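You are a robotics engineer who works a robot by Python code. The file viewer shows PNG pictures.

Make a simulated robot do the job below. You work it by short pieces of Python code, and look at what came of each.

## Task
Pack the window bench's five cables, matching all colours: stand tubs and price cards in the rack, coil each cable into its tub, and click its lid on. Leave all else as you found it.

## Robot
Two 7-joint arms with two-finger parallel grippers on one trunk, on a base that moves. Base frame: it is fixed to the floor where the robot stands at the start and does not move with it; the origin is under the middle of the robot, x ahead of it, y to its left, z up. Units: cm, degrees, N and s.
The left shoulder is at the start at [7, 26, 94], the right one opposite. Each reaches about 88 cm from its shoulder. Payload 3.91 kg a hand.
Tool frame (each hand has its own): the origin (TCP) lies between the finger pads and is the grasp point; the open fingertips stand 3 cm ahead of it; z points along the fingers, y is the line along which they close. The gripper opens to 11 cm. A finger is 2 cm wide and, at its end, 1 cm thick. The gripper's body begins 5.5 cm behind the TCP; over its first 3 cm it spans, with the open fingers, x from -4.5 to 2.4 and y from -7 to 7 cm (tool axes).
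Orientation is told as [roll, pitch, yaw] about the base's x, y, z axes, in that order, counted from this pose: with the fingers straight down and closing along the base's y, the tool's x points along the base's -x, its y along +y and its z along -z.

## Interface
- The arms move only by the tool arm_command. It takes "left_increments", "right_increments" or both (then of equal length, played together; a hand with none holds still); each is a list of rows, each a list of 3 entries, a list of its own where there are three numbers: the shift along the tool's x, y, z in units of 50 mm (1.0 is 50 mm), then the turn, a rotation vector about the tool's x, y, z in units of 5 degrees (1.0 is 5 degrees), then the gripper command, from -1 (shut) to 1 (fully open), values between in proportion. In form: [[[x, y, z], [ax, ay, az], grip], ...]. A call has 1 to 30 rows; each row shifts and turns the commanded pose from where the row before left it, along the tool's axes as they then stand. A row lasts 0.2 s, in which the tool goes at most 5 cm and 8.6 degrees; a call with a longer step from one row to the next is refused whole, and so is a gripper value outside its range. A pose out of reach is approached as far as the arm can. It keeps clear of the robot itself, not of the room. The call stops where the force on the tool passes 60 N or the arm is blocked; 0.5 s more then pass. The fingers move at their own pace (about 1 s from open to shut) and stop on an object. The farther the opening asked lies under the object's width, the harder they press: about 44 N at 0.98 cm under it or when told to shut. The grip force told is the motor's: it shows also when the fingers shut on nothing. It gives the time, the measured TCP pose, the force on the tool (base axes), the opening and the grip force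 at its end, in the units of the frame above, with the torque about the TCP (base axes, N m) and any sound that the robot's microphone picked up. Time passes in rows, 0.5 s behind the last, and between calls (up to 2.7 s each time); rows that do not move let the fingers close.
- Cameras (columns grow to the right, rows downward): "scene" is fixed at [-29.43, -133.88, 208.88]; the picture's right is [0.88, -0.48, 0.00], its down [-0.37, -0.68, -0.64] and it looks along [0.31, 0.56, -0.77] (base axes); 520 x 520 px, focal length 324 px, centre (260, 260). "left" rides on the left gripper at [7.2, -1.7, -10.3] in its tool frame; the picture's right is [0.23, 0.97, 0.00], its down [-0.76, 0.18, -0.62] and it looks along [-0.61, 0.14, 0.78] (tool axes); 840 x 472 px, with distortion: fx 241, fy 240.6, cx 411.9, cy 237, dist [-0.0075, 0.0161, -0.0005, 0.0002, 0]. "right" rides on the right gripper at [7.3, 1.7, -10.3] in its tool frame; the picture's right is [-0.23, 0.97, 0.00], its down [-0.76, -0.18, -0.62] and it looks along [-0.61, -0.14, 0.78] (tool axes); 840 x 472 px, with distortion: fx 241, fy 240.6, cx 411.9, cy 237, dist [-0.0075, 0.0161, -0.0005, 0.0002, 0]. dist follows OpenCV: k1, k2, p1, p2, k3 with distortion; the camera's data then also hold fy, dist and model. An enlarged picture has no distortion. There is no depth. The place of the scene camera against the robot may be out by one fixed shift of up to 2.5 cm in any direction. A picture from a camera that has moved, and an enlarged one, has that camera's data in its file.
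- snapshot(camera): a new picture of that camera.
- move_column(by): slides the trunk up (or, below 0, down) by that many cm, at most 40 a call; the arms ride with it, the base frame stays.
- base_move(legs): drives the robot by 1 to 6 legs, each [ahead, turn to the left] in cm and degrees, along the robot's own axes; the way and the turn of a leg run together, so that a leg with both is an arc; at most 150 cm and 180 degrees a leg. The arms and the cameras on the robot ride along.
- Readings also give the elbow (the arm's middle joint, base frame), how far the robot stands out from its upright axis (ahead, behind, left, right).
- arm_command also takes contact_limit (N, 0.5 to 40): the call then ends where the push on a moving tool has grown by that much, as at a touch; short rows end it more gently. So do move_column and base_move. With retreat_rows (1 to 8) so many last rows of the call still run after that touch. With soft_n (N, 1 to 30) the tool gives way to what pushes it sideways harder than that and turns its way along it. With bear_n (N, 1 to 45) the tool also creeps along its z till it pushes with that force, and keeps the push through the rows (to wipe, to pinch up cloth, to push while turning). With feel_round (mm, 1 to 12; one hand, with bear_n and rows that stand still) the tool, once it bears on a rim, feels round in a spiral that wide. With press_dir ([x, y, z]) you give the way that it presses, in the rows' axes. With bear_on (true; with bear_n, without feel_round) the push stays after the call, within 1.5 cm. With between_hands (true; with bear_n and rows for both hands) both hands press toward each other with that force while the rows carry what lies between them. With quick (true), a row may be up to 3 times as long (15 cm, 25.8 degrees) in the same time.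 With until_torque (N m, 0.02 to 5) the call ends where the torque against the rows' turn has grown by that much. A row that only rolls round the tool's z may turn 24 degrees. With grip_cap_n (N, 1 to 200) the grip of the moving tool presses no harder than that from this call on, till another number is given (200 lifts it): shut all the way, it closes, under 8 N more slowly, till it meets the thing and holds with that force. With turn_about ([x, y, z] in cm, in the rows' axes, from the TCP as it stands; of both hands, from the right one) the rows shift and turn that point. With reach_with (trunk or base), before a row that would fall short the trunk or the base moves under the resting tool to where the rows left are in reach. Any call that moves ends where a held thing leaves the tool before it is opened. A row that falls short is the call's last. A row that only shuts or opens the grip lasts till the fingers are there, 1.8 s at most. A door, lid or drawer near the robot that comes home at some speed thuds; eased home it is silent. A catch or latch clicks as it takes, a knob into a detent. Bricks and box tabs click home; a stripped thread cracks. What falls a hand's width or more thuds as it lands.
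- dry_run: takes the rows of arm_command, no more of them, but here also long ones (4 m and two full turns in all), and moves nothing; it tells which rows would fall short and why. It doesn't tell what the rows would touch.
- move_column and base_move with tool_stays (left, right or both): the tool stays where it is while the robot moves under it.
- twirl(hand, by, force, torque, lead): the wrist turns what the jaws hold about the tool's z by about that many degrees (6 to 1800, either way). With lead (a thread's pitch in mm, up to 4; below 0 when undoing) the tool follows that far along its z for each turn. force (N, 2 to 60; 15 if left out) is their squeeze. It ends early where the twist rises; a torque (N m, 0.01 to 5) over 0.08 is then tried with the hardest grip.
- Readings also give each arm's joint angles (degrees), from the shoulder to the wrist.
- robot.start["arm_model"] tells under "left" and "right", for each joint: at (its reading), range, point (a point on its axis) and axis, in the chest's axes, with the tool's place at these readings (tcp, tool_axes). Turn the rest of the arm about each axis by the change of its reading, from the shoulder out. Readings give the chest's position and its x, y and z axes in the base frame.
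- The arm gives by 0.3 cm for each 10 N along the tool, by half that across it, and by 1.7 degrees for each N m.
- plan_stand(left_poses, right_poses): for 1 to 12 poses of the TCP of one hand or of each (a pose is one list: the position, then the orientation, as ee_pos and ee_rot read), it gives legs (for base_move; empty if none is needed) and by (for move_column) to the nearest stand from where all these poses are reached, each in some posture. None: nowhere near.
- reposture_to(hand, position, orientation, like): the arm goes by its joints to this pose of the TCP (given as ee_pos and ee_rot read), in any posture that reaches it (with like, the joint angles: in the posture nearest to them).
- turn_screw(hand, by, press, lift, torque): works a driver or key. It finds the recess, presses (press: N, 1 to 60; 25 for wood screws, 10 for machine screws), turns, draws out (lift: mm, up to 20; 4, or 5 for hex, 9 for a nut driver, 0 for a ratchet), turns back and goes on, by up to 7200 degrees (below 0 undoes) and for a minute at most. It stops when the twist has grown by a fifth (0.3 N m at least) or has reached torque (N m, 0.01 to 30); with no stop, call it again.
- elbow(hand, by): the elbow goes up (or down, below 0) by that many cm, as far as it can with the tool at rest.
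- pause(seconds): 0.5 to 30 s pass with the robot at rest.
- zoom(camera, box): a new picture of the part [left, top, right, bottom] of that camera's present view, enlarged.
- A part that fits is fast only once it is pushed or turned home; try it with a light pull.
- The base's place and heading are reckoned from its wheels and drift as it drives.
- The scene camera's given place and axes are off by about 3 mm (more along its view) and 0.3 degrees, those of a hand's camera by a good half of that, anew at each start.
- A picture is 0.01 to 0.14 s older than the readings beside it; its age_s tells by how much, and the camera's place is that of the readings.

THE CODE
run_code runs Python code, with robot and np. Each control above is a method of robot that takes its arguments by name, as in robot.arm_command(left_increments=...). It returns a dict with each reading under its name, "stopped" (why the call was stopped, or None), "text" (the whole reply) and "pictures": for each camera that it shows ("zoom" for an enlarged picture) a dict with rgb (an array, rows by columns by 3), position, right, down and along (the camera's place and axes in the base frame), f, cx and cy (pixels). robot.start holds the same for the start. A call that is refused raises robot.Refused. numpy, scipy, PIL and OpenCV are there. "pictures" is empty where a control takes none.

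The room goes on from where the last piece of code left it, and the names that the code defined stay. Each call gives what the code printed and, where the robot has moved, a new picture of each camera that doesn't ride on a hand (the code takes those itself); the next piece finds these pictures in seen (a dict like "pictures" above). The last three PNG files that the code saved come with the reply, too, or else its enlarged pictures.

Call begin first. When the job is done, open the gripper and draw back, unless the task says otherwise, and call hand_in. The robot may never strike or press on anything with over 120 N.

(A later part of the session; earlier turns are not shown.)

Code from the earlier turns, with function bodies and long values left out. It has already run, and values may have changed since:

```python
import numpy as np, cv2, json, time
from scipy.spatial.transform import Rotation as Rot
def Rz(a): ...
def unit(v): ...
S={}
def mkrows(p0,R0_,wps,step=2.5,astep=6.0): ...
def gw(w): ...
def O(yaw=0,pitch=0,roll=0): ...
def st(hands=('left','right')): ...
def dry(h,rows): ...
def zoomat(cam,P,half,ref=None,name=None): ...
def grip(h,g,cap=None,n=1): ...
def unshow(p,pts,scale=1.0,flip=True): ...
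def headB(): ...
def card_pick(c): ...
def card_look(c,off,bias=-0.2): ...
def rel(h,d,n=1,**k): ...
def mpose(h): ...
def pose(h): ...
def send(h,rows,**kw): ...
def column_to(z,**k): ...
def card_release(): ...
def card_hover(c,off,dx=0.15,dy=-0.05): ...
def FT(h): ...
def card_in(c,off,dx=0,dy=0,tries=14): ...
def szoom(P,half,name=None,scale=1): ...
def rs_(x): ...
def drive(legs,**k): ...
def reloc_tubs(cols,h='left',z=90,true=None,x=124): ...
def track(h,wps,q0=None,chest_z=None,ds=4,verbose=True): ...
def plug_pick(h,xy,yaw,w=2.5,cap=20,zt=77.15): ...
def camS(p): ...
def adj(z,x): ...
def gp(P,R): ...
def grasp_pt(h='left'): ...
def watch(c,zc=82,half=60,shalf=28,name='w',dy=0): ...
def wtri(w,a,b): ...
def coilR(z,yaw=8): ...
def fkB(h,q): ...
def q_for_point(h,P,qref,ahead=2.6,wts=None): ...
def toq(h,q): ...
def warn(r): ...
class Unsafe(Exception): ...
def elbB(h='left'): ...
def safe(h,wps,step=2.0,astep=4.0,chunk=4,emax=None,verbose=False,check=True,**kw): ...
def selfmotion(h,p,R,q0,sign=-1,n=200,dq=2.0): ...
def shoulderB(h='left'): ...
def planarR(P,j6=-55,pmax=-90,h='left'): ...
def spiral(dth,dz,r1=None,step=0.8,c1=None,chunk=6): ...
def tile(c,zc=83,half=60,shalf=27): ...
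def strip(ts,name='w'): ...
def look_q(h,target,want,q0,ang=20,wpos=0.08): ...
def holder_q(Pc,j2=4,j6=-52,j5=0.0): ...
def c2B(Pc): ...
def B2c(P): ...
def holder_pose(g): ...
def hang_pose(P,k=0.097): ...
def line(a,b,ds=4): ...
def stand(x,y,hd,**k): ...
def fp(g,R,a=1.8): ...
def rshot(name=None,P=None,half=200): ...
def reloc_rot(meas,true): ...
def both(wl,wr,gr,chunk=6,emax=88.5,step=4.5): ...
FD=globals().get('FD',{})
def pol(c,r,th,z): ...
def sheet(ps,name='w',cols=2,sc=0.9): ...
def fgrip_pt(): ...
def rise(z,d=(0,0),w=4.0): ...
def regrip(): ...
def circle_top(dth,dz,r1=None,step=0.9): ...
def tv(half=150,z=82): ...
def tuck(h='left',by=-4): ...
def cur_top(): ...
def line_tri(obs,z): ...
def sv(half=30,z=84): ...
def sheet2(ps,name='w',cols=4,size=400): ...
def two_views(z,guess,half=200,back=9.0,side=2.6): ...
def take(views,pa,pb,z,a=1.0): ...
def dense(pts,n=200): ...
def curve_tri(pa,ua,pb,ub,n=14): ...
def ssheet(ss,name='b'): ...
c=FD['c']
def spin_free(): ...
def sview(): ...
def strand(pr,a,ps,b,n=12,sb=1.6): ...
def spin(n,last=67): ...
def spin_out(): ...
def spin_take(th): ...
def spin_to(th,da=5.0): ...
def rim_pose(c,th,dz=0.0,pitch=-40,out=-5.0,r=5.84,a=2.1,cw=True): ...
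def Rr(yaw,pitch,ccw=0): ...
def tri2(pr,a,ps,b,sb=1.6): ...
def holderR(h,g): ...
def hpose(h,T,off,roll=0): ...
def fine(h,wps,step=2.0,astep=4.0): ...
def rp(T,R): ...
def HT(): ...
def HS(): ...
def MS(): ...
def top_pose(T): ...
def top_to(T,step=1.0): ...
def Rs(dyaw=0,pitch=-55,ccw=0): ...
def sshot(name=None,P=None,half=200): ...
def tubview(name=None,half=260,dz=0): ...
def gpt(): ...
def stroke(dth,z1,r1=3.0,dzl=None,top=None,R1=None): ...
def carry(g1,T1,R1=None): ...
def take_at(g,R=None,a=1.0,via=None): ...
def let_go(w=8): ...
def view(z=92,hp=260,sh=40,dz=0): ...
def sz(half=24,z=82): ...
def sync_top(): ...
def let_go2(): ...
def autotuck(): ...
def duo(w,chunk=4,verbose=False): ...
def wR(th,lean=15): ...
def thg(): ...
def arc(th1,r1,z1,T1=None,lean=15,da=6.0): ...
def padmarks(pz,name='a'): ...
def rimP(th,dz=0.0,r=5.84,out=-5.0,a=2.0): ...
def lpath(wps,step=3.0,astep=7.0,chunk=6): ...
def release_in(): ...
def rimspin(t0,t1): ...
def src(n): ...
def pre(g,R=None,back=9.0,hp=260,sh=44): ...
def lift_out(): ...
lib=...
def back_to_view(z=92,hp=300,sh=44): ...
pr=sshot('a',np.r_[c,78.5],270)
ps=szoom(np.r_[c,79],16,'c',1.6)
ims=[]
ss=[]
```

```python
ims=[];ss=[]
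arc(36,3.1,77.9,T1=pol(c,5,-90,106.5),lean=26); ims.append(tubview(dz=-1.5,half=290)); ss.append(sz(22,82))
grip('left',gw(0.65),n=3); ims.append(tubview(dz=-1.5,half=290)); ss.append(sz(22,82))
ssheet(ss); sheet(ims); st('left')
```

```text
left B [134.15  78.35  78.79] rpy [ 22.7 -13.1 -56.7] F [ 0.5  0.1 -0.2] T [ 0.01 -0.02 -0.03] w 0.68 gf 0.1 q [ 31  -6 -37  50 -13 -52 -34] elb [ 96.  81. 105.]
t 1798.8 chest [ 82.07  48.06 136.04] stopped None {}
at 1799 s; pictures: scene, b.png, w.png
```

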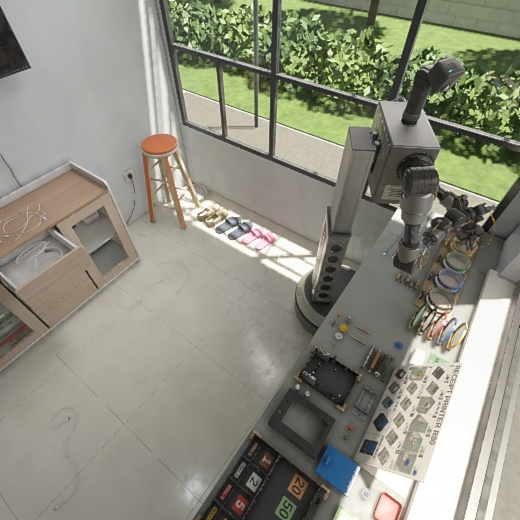

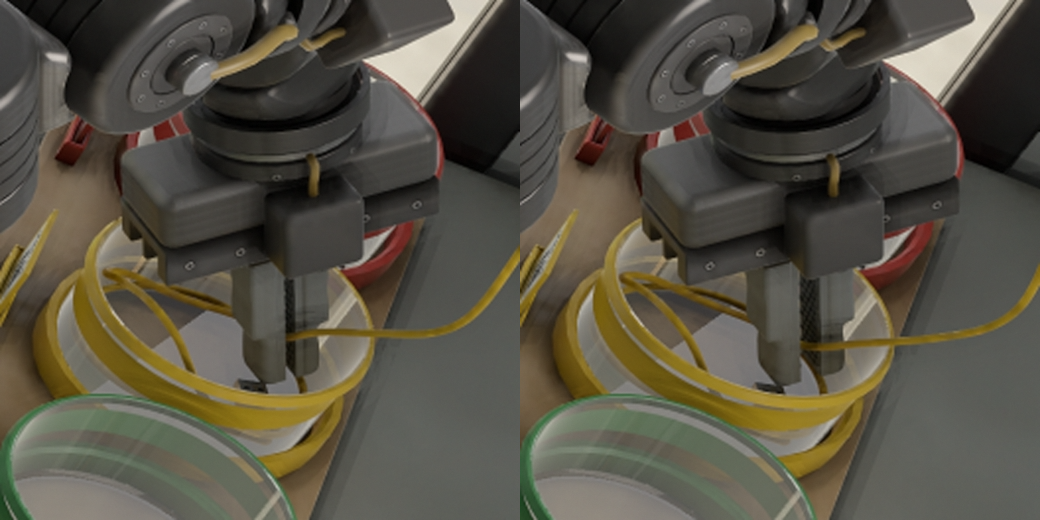

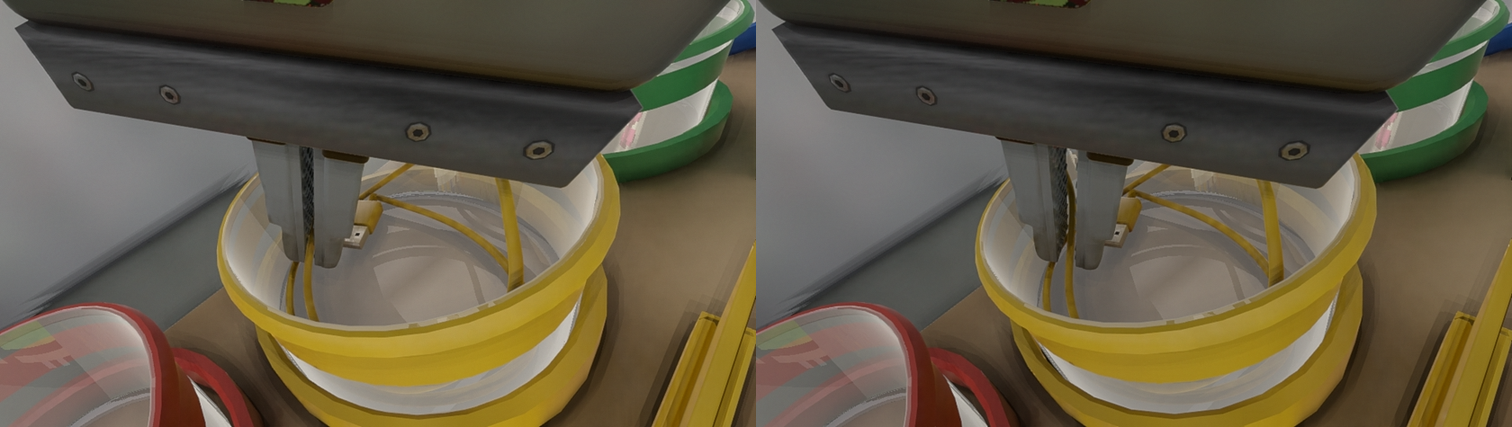

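```python
top_to(pol(c,5,-100,107.5))
arc(36,2.9,78.1,lean=22); grip('left',gw(1.4),n=2); im0=tubview(dz=-1.5,half=290); s0=sz(26,84)
ims=lift_out(); sheet([im0]+ims); ssheet([s0,sz(26,84)]); st('left')
```

```text
left B [129.96  83.13  86.94] rpy [ 11.7  -9.3 -47. ] F [-0.6  0.6  0.4] T [ 0.02 -0.01 -0.03] w 4.98 gf 0.1 q [ 27  -7 -16  70 -27 -83 -31] elb [ 94.  80. 104.]
t 1805.4 chest [ 82.01  47.95 135.98] stopped None {}
at 1805 s; pictures: scene, w.png, b.png
```

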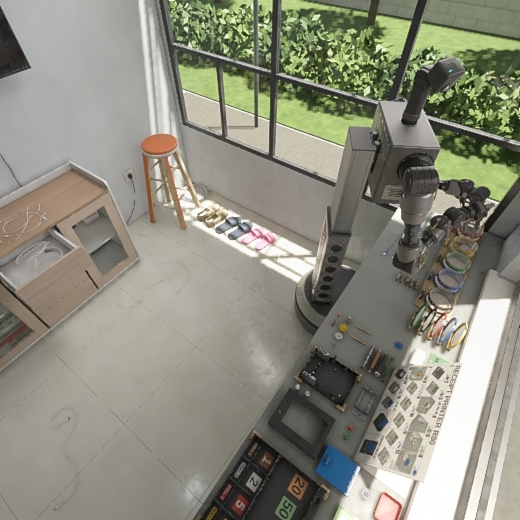

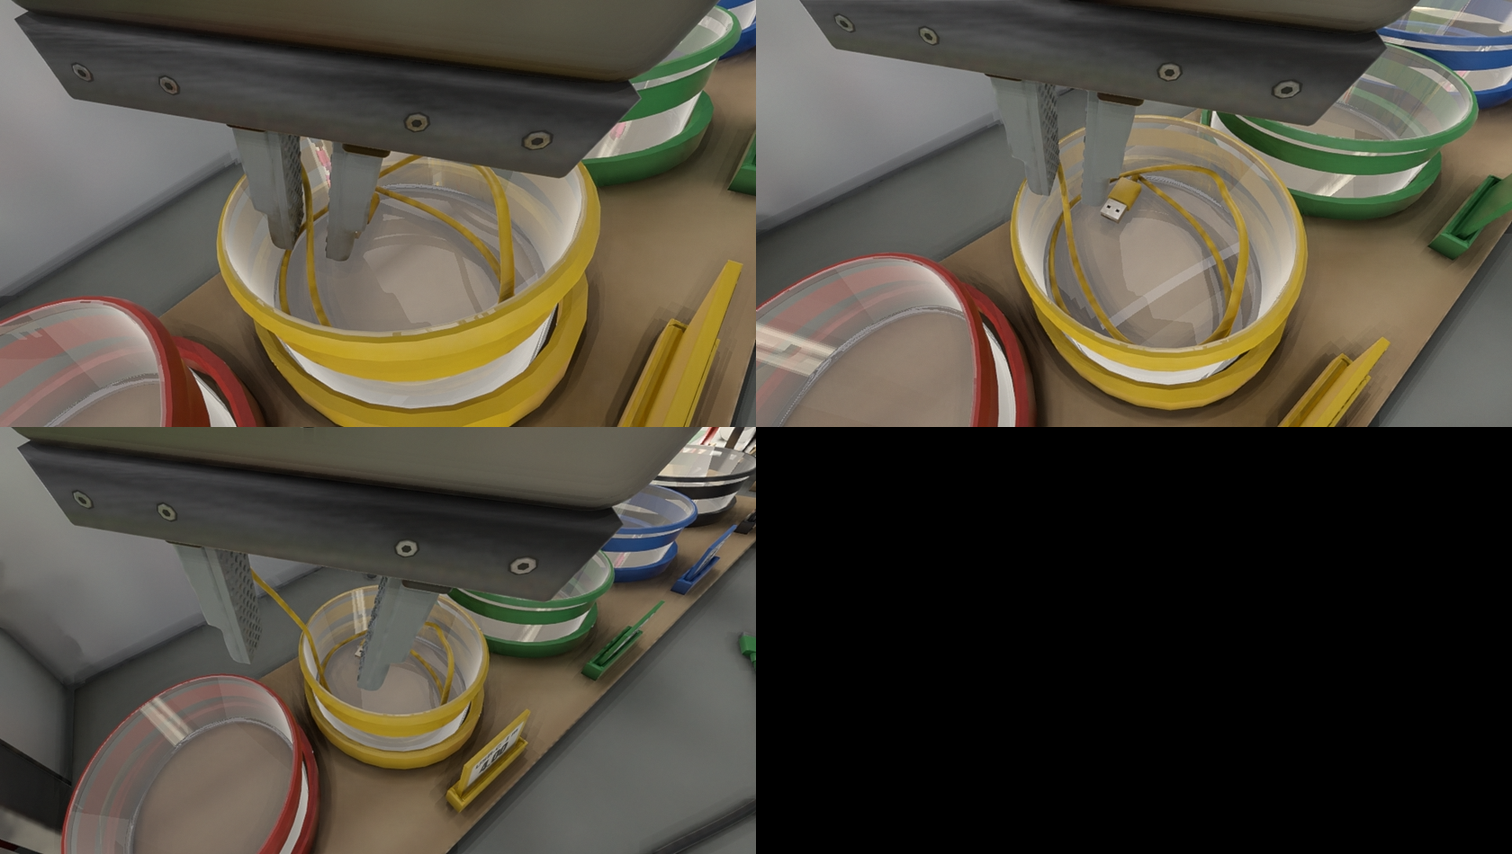

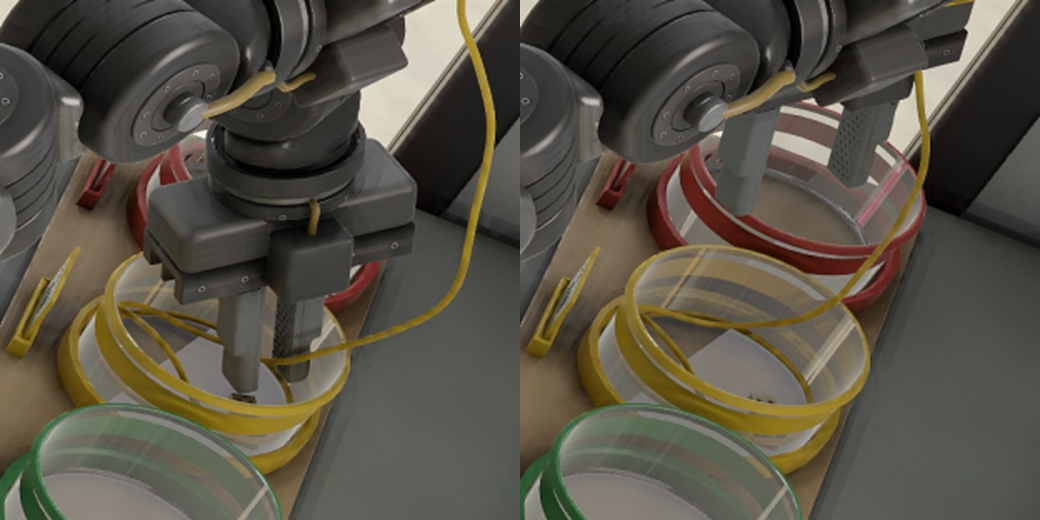

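```python
st()
p,R=pose('left'); lpath([(p+[-3,2,0.5],R)])
pr,ps=back_to_view(z=90,hp=320,sh=40); st()
```

```text
left B [129.96  83.13  86.94] rpy [ 11.7  -9.3 -47. ] F [-0.6  0.6  0.4] T [ 0.02 -0.01 -0.03] w 4.98 gf 0.1 q [ 27  -7 -16  70 -27 -83 -31] elb [ 94.  80. 104.]
right B [129.33  71.51 108.22] rpy [ 89.7  25.  -33.8] F [ 1.7  0.5 -0.4] T [ 0.02 -0.02  0.01] w 1.0 gf 21.9 q [  8  13 -45 115  20 -26 122] elb [111.  28.  99.]
t 1805.4 chest [ 82.01  47.95 135.98] stopped None {}
left B [113.98  73.11  96.02] rpy [  0.  -45.   14.2] F [ 0.4  0.1 -0.4] T [ 0.    0.   -0.01] w 7.99 gf 0.1 q [-13  -4 -38 115  40 -54 -27] elb [ 71.  68. 105.]
right B [129.3   71.52 108.18] rpy [ 89.8  25.1 -33.8] F [-0.1  0.3 -0.3] T [ 0.01 -0.02 -0.02] w 1.0 gf 22.3 q [  6  13 -46 105  20 -14 124] elb [110.  27. 106.]
t 1812.4 chest [ 81.99  47.96 142.52] stopped None {}
at 1812 s; pictures: scene, a.png, c.png
```

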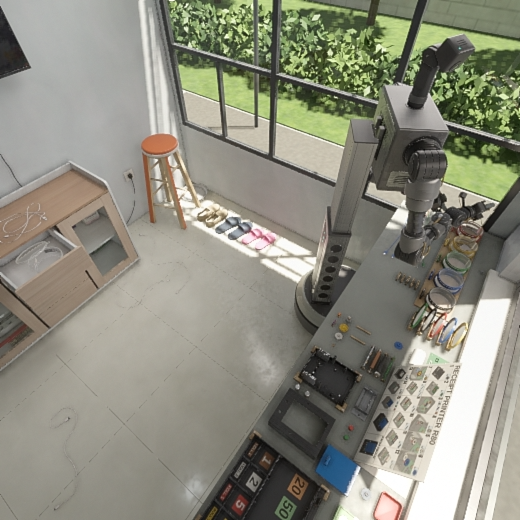

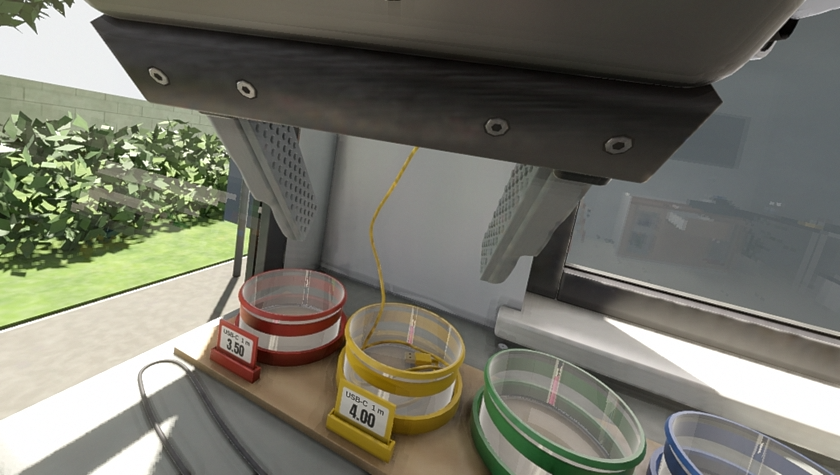

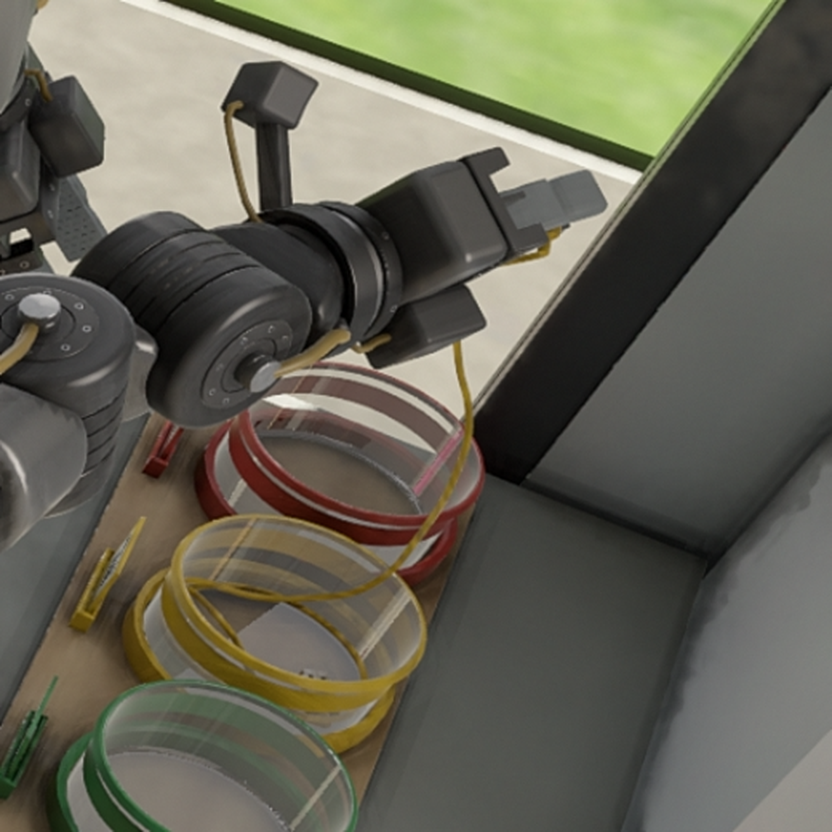

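```python
p,R=pose('right'); T=np.array([133.0,73.0,108.3]); R1=Rz(30)@R
safe('right',[(T-R1@FD['off'],R1)],step=1.0,astep=4,chunk=8); sync_top()
RL=O(-20,-58); pr,ps=pre([133.2,74.5,103.3],R=RL,back=10,hp=240,sh=36); st()
ok,t=dry('left',mkrows(*pose('left'),[(fp([133.2,74.5,103.8],RL,1.5),RL,gw(4))],2,5)); print(t)
```

```text
left B [122.4   78.43 104.26] rpy [  0.2 -57.9 -20.3] F [ 0.4 -1.1  0.6] T [-0.   -0.01  0.  ] w 7.99 gf 0.0 q [ 12  15 -21 110 -50 -40  38] elb [ 79.  88. 108.]
right B [131.51  71.88 108.99] rpy [89.8 25.  -3.9] F [-0.4  0.7  0.3] T [0.03 0.01 0.01] w 1.0 gf 21.9 q [ 22  28 -48  97 -10   4 149] elb [122.  24. 111.]
t 1817.2 chest [ 82.25  47.98 142.53] stopped None {}
every row is in reach
at 1817 s; pictures: scene, a.png, c.png
```

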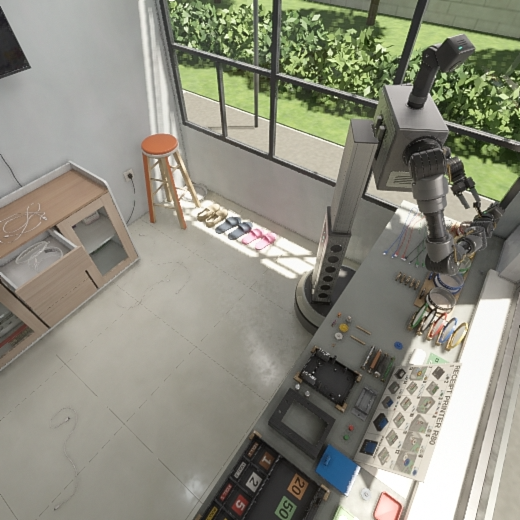

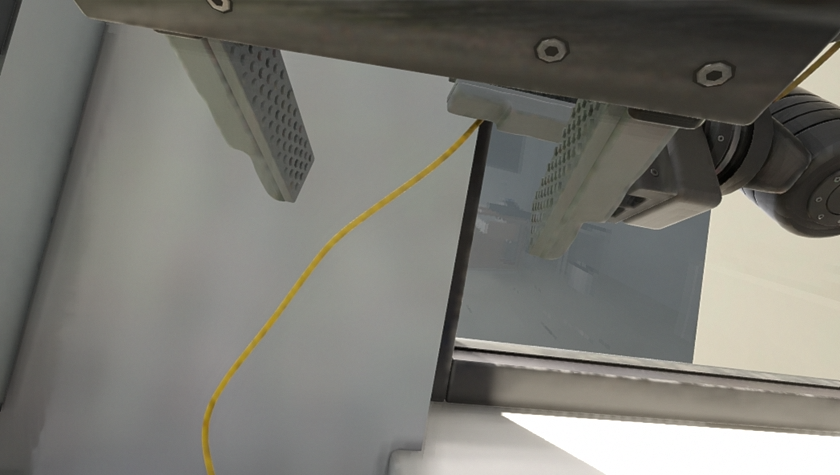

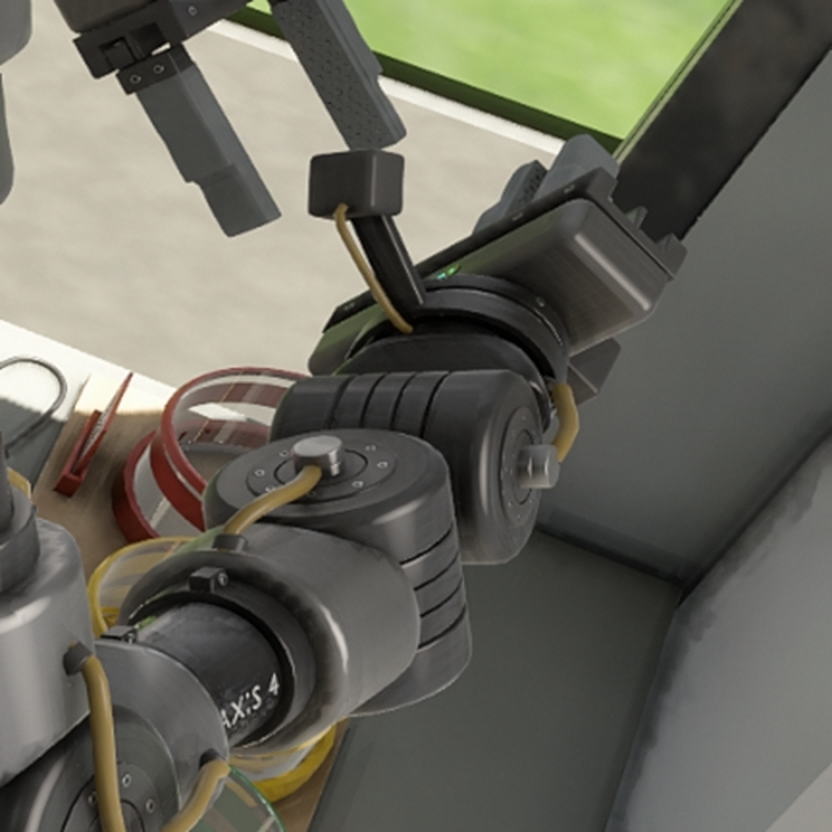

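```python
tuck('left',-2.5)
p,R=pose('right'); safe('right',[(p+[1.0,3.0,1.6],R)],step=0.8,chunk=8); sync_top(); print(FD['top'])
pl=sshot('a',[134,78,101],240); pq=zoomat('right',[134,78,103],260,None,'b')
```

```text
tuck left [ 79.6  87.  107.5] -> [ 80.5  82.6 106.1] [  9   8 -12 110 -59 -43  34]
[134.05  75.95 109.86]
at 1820 s; pictures: scene, a.png, b.png
```

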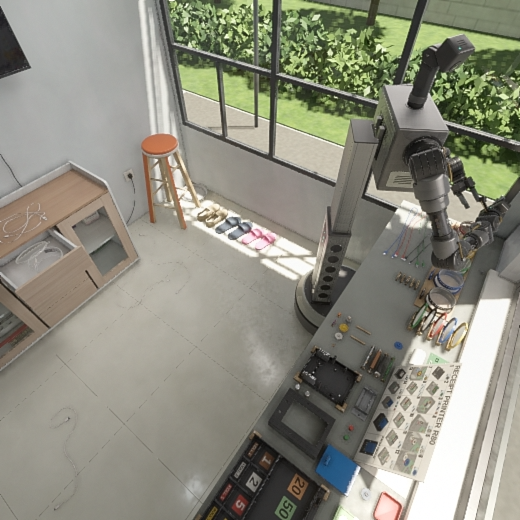

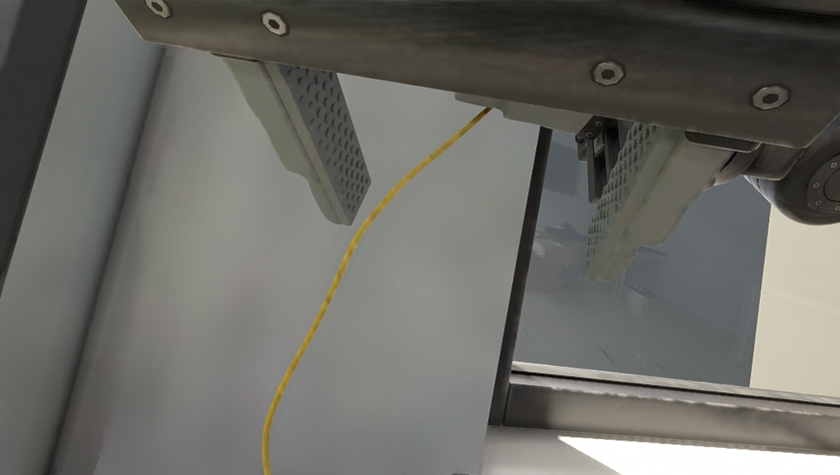

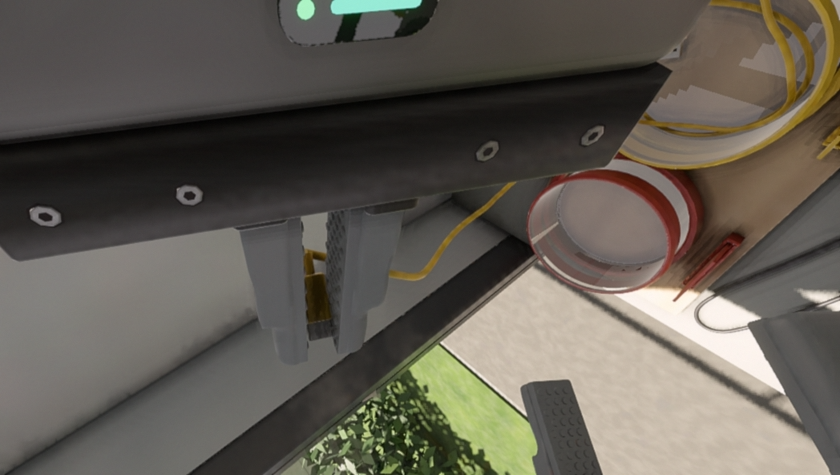

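```python
cv=curve_tri(pl,unshow(pl,[(490,110),(450,143),(400,185),(360,232),(335,285),(310,335),(275,400),(265,450)]),pq,unshow(pq,[(315,254),(355,265),(392,275),(420,275),(440,250),(465,222),(490,202),(512,183)]),10)
print(np.c_[cv,np.linalg.norm(cv[:,:3]-FD['top'],axis=1)].round(2))
```

```text
[[133.35  75.28 108.86   0.01   1.4 ]
 [132.73  77.11 106.65   0.     3.67]
 [132.87  78.71 104.68   0.     5.99]
 [133.62  80.11 102.65   0.02   8.34]
 [134.63  81.13 100.31   0.03  10.89]
 [135.4   81.7   97.71   0.02  13.51]
 [135.93  82.3   95.13   0.02  16.15]
 [136.51  83.13  92.58   0.02  18.88]
 [137.    83.73  89.98   0.03  21.56]
 [137.23  83.66  87.34   0.46  24.02]]
at 1820 s; pictures: none, as the robot has not moved
```

```python
g=np.array([132.82,78.25,105.25]); t=unit(np.array([132.73,77.11,106.65])-np.array([132.87,78.71,104.68]))
best=min(np.arange(-70,0,2.0),key=lambda k:abs(Rr(-8,-62,k)[:,1]@t)); RL=Rr(-8,-62,best); print(best,(RL.T@t).round(2))
d=RL[:,2]
safe('left',[(fp(g,RL,1.2)-7*d,RL,gw(2.8))],step=2,astep=5,chunk=5,emax=88.5)
ok,tx=dry('left',mkrows(*pose('left'),[(fp(g,RL,1.2),RL,gw(2.8))],1,5)); print(tx)
p1=sshot(None,g,200)
if ok:
    safe('left',[(fp(g,RL,1.2),RL)],step=1.0,chunk=8,emax=88.5); p2=sshot(None,g,160); p3=zoomat('right',g,200); sheet([p1,p2,p3])
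st()
```

```text
-42.0 [-0.94 -0.   -0.33]
every row is in reach
left B [131.72  78.45 105.76] rpy [ 51.5 -41.  -70.5] F [0.9 0.2 0.3] T [0.03 0.04 0.01] w 2.9 gf 0.0 q [ 15   3 -23  99 -27 -45 -22] elb [ 86.  82. 107.]
right B [132.51  74.85 110.62] rpy [89.8 25.1 -3.9] F [ 0.4 -0.1  0.3] T [ 0.03 -0.04 -0.01] w 1.0 gf 22.5 q [ 26  25 -49  95 -11   2 150] elb [123.  27. 112.]
t 1825.4 chest [ 82.15  48.   142.67] stopped None {}
at 1825 s; pictures: scene, w.png
```

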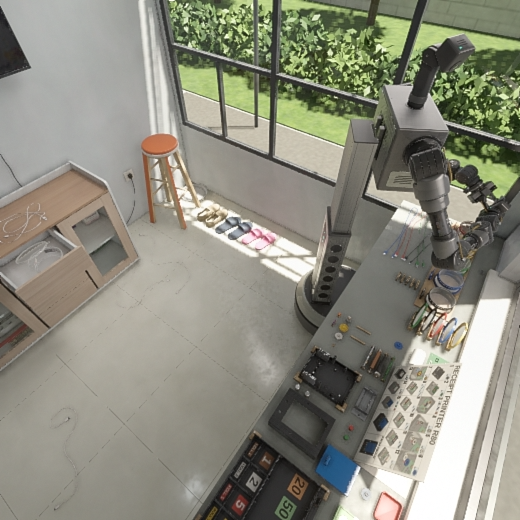

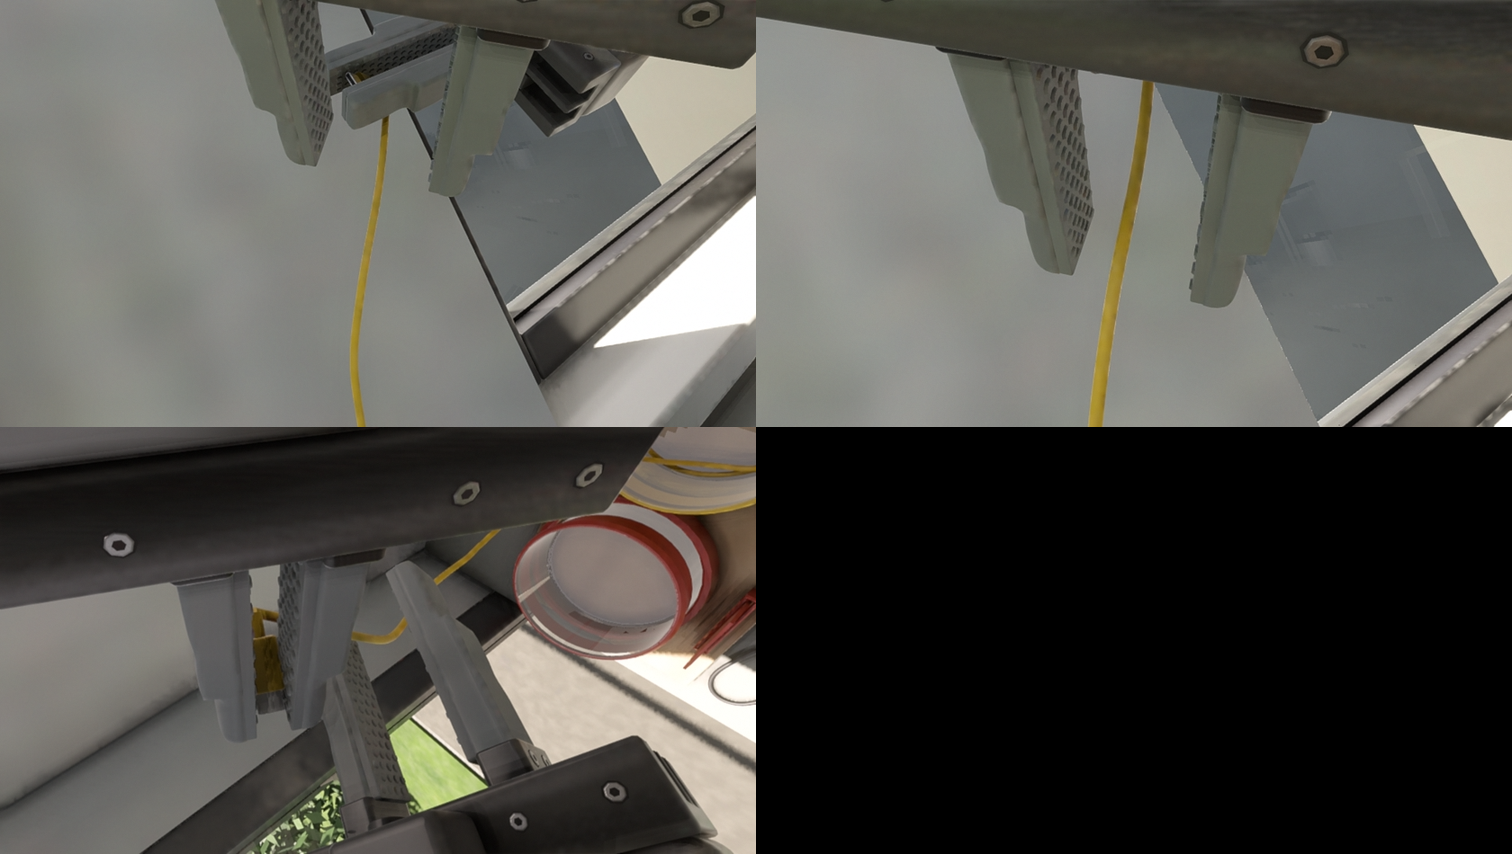

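```python
FD['a']=1.2; grip('left',-1,cap=12,n=2); print(S['left_gripper_width']); assert S['left_gripper_width']>0.12
grip('right',gw(2.2),n=2); p,R=pose('right')
safe('right',[(p-3*R[:,2]+[0,0,0.3],R),(p-10*R[:,2]+[-2,0,2],R)],step=1.2,chunk=10)
p1=zoomat('right',gpt(),240)
# right hand to a place from which its camera sees the tub
safe('right',[([122,58,106],Rr(62,-70,45),gw(4)),([120,60,98],O(55,-40),gw(8))],step=2.5,astep=7,chunk=6)
p2=zoomat('right',np.r_[c,88],330); sheet([p1,p2]); ssheet([sz(32,90)]); st()
```

```text
0.3
left B [131.71  78.48 105.73] rpy [ 51.5 -41.1 -70.4] F [ 0.2 -0.2  0.2] T [-0.02 -0.04  0.  ] w 0.3 gf 13.5 q [ 15   3 -23  99 -27 -45 -22] elb [ 85.  82. 107.]
right B [120.05  59.95  97.98] rpy [ -0. -40.  55.] F [-0.4  0.4 -0.2] T [ 0.   -0.01  0.  ] w 7.95 gf 0.1 q [ -5  16 -47 124  28 -70  -3] elb [104.  22. 106.]
t 1841.6 chest [ 82.23  48.03 142.64] stopped None {}
at 1842 s; pictures: scene, w.png, b.png
```

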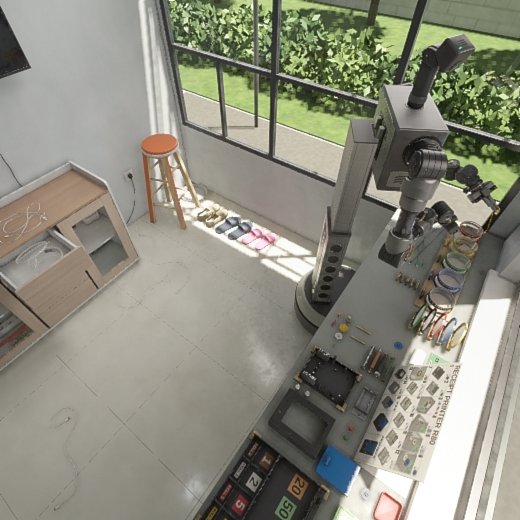

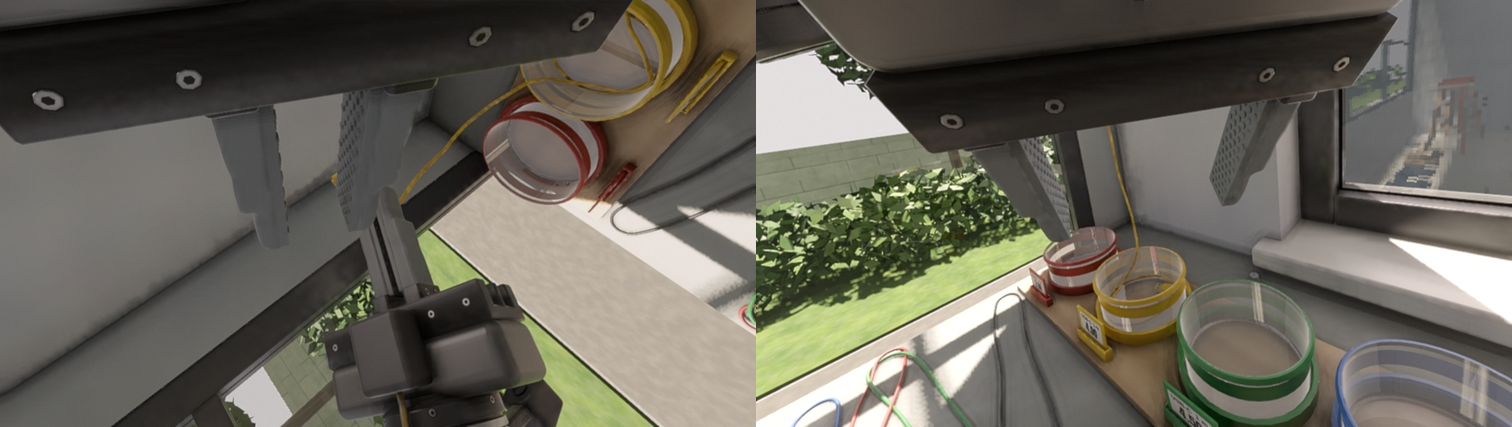

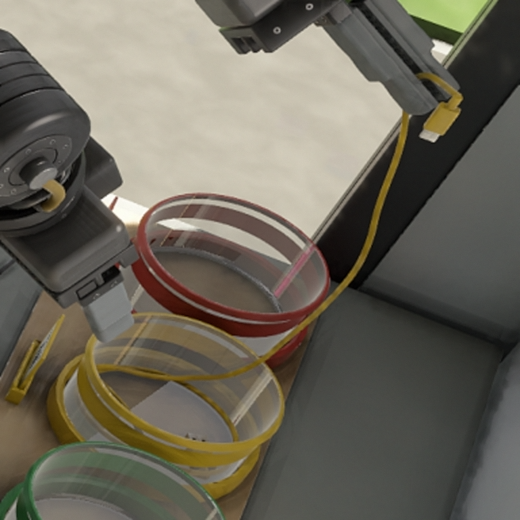

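```python
lib+='''
def solo(dth,z1,r1,R1):
    c=FD['c']; h=HS(); p,R0_=pose(h); g0=gpt(); rv=Rot.from_matrix(R0_.T@R1).as_rotvec()
    r0=np.hypot(*(g0[:2]-c)); th0=thg(); dz=g0[2]-z1
    n=int(np.ceil(max(np.hypot(np.hypot(dz,r1-r0),np.radians(dth)*r1)/0.9,np.degrees(np.linalg.norm(rv))/4,1))); ws=[]
    for s in np.linspace(0,1,n+1)[1:]:
        R=R0_@Rot.from_rotvec(rv*s).as_matrix(); ws.append((fp(pol(c,r0+(r1-r0)*s,th0+dth*s,g0[2]-dz*s),R,FD['a']),R))
    lpath(ws,step=4,astep=8,chunk=6); FD['th']=th0+dth
    print('solo to th',round(FD['th']%360),'z',round(z1,1),'elb',elbB(h).round(0),'F',FT(h)[0].round(1),np.round(S[h+'_joint angles']).astype(int))
def oview(half=170,z=82): return zoomat(HT(),np.r_[FD['c'],z],half)
'''
exec(lib[lib.rindex('def solo('):])
safe('right',[([117,53,97],O(54,-45),gw(9))],step=2.5,chunk=6)
ss=[];ims=[]
solo(-140,102.0,3.8,Rs(-5,-58,-30)); ss.append(sz(28,88)); ims.append(oview(200,86))
solo(-85,97.0,4.0,Rs(-5,-55,-15)); ss.append(sz(28,88)); ims.append(oview(200,86))
solo(-45,93.0,4.2,Rs(-5,-50,-20)); ss.append(sz(28,88)); ims.append(oview(200,86)); ims.append(tubview(dz=2,half=300))
ssheet(ss); sheet(ims)
```

```text
solo to th 289 z 102.0 elb [ 86.  74. 106.] F [ 0.7 -0.8  0.4] [ 10  -5 -30  96  -4 -50 -28]
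solo to th 204 z 97.0 elb [ 82.  73. 105.] F [-0.   0.2 -0.2] [  3  -4 -22  98 -11 -48 -16]
solo to th 159 z 93.0 elb [ 82.  76. 105.] F [-0.7  0.4 -0.2] [  6  -1 -21  91 -15 -47 -16]
at 1852 s; pictures: scene, b.png, w.png
```

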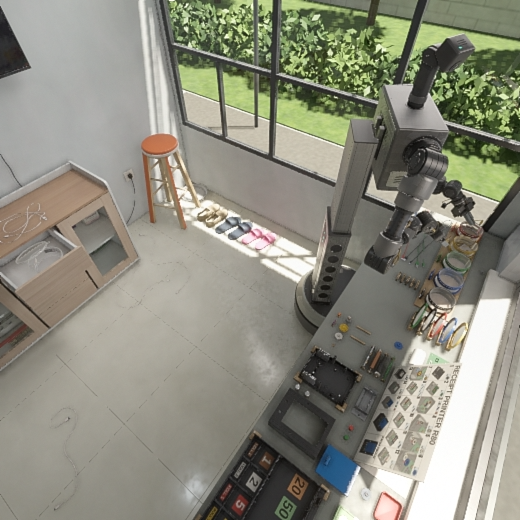

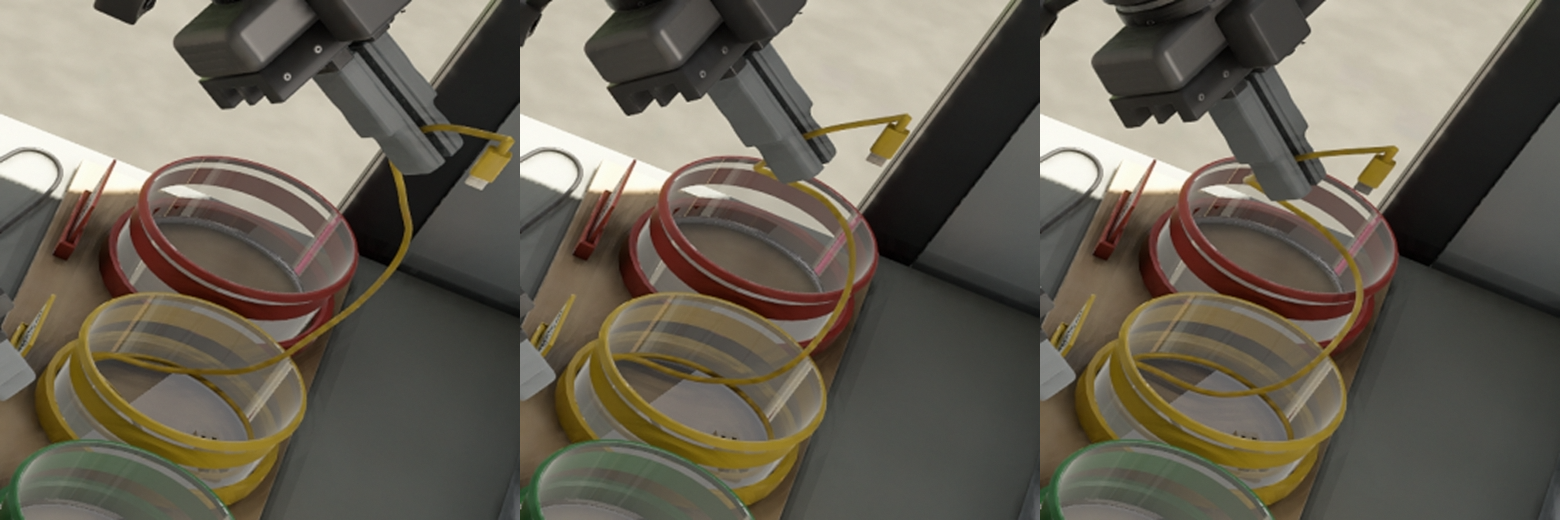

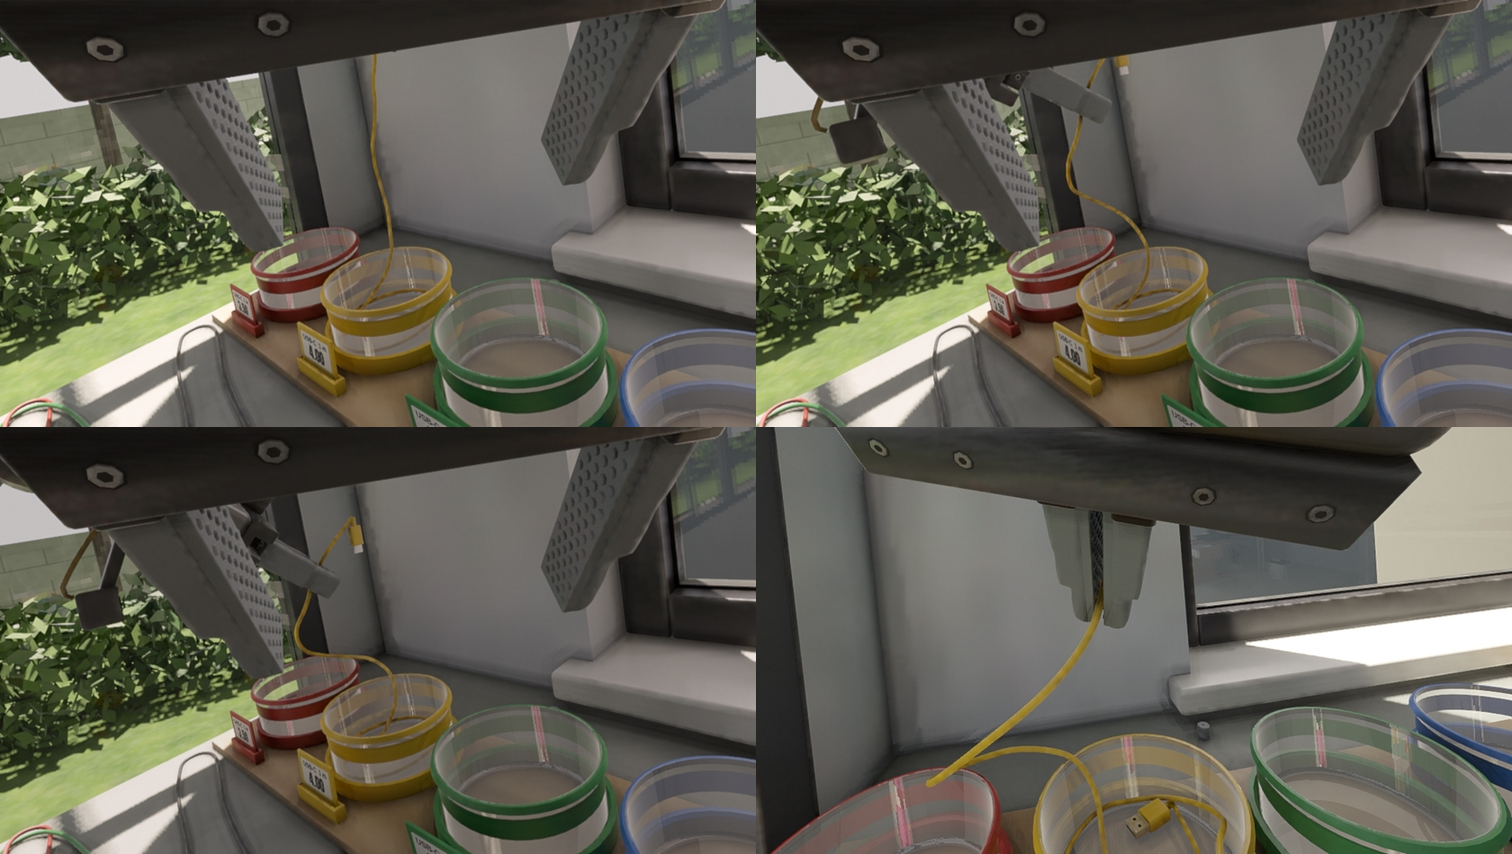

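```python
solo(45,98.5,3.5,Rs(-5,-55,-20)); solo(70,104,2.5,Rs(-15,-60,-25))
RL=Rr(-32,-64,-18); lpath([(fp([133.0,75.5,107.3],RL,FD['a']),RL)],step=1,astep=4)
RR=O(98,-66); safe('right',[([126,58,101],O(78,-58),gw(7)),(fp([133,75.5,102.8],RR,1.0)-11*RR[:,2],RR,gw(7))],step=2,astep=5,chunk=6)
pl=sshot('a',[133,77,98],280); pq=zoomat('right',[133,76.5,99],260,None,'b'); ssheet([sz(36,92)],'c'); st()
```

```text
solo to th 204 z 98.5 elb [ 82.  74. 105.] F [-0.5 -0.4  0.6] [  5  -3 -24  99 -10 -50 -18]
solo to th 274 z 104 elb [ 86.  77. 106.] F [ 0.4 -0.7 -0.5] [ 12  -3 -20  98 -32 -48 -11]
left B [132.09  76.13 107.79] rpy [ 32.5 -58.8 -68.6] F [-0.   0.6  0.2] T [-0.03 -0.03 -0.04] w 0.3 gf 12.7 q [ 24   1 -12  89 -64 -33   8] elb [ 90.  84. 109.]
right B [134.51  64.66 107.67] rpy [  0.1 -66.   97.9] F [-0.   0.4 -0.4] T [ 0.   -0.01 -0.02] w 6.98 gf 0.0 q [ 35  41 -51 101 -36   0  48] elb [129.  19. 119.]
t 1863.3 chest [ 82.14  48.21 142.65] stopped None {}
at 1864 s; pictures: scene, a.png, b.png, c.png
```

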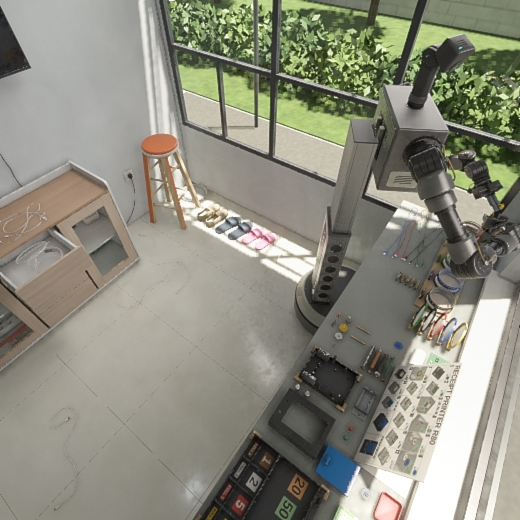

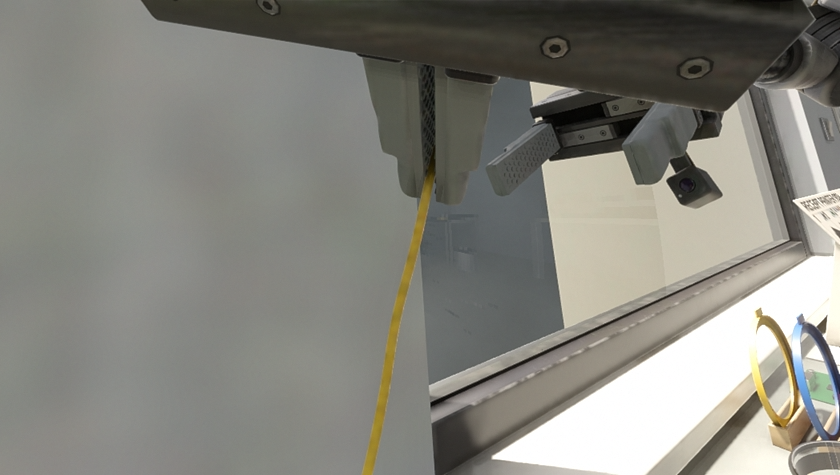

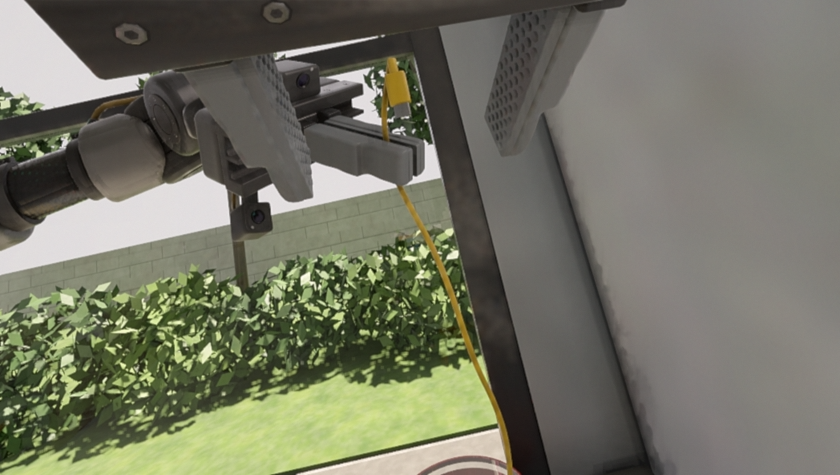

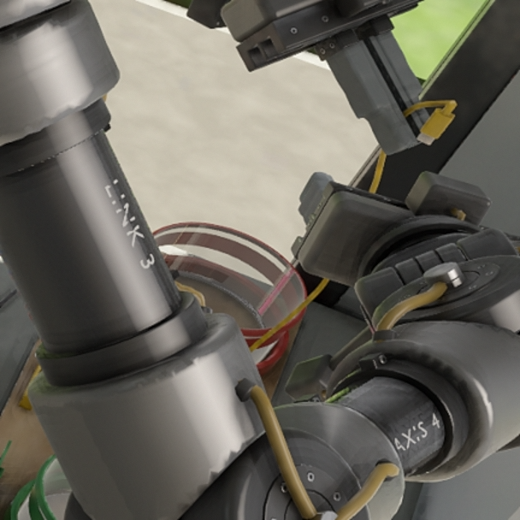

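```python
cv=curve_tri(pq,unshow(pq,[(402,188),(422,225),(445,275),(468,340),(490,390),(505,435),(511,470)]),pl,unshow(pl,[(431,172),(420,220),(402,290),(388,360),(378,420),(367,472)]),10)
print(np.c_[cv,np.linalg.norm(cv[:,:3]-gpt(),axis=1)].round(2))
```

```text
[[133.36  75.97 105.23   0.01   2.11]
 [133.92  76.36 103.39   0.02   4.07]
 [134.42  76.76 101.53   0.     6.04]
 [134.78  77.1   99.66   0.     7.96]
 [135.02  77.53  97.77   0.     9.91]
 [135.26  77.31  96.13   0.73  11.5 ]
 [135.6   76.6   94.79   1.73  12.79]
 [135.87  75.9   93.59   2.68  13.98]
 [135.94  75.19  92.52   3.66  15.04]
 [135.8   74.47  91.58   4.67  15.97]]
at 1864 s; pictures: none, as the robot has not moved
```

```python
g=np.array([133.8,76.27,103.8]); t=unit(np.array([-0.28,-0.2,0.94]))
k=min(np.arange(-40,40,2.0),key=lambda k:abs(Rr(100,-70,k)[:,1]@t)); RR=Rr(100,-70,k); print(k,(RR.T@t).round(2))
safe('right',[(fp(g,RR,1.3)-6*RR[:,2],RR,gw(2.6))],step=1.5,astep=5,chunk=6)
safe('right',[(fp(g,RR,1.3),RR)],step=1.0,chunk=8); p1=zoomat('right',g,170); p2=zoomat('left',g,220)
grip('right',-1,cap=12,n=2); print(S['right_gripper_width']); sheet([p1,p2]); st()
```

```text
20.0 [-0.89  0.01 -0.46]
0.3
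left B [132.09  76.13 107.79] rpy [ 32.5 -58.8 -68.6] F [-0.3  1.2  1.8] T [ 0.02  0.04 -0.03] w 0.3 gf 13.2 q [ 24   1 -12  89 -64 -33   8] elb [ 90.  84. 109.]
right B [133.96  75.15 104.2 ] rpy [-43.1 -62.1 146.8] F [ 2.1 -0.6  0. ] T [0.04 0.04 0.  ] w 0.3 gf 14.3 q [ 40  26 -58  82 -31   5  20] elb [129.  30. 117.]
t 1870.2 chest [ 82.07  48.15 142.65] stopped None {}
at 1870 s; pictures: scene, w.png
```

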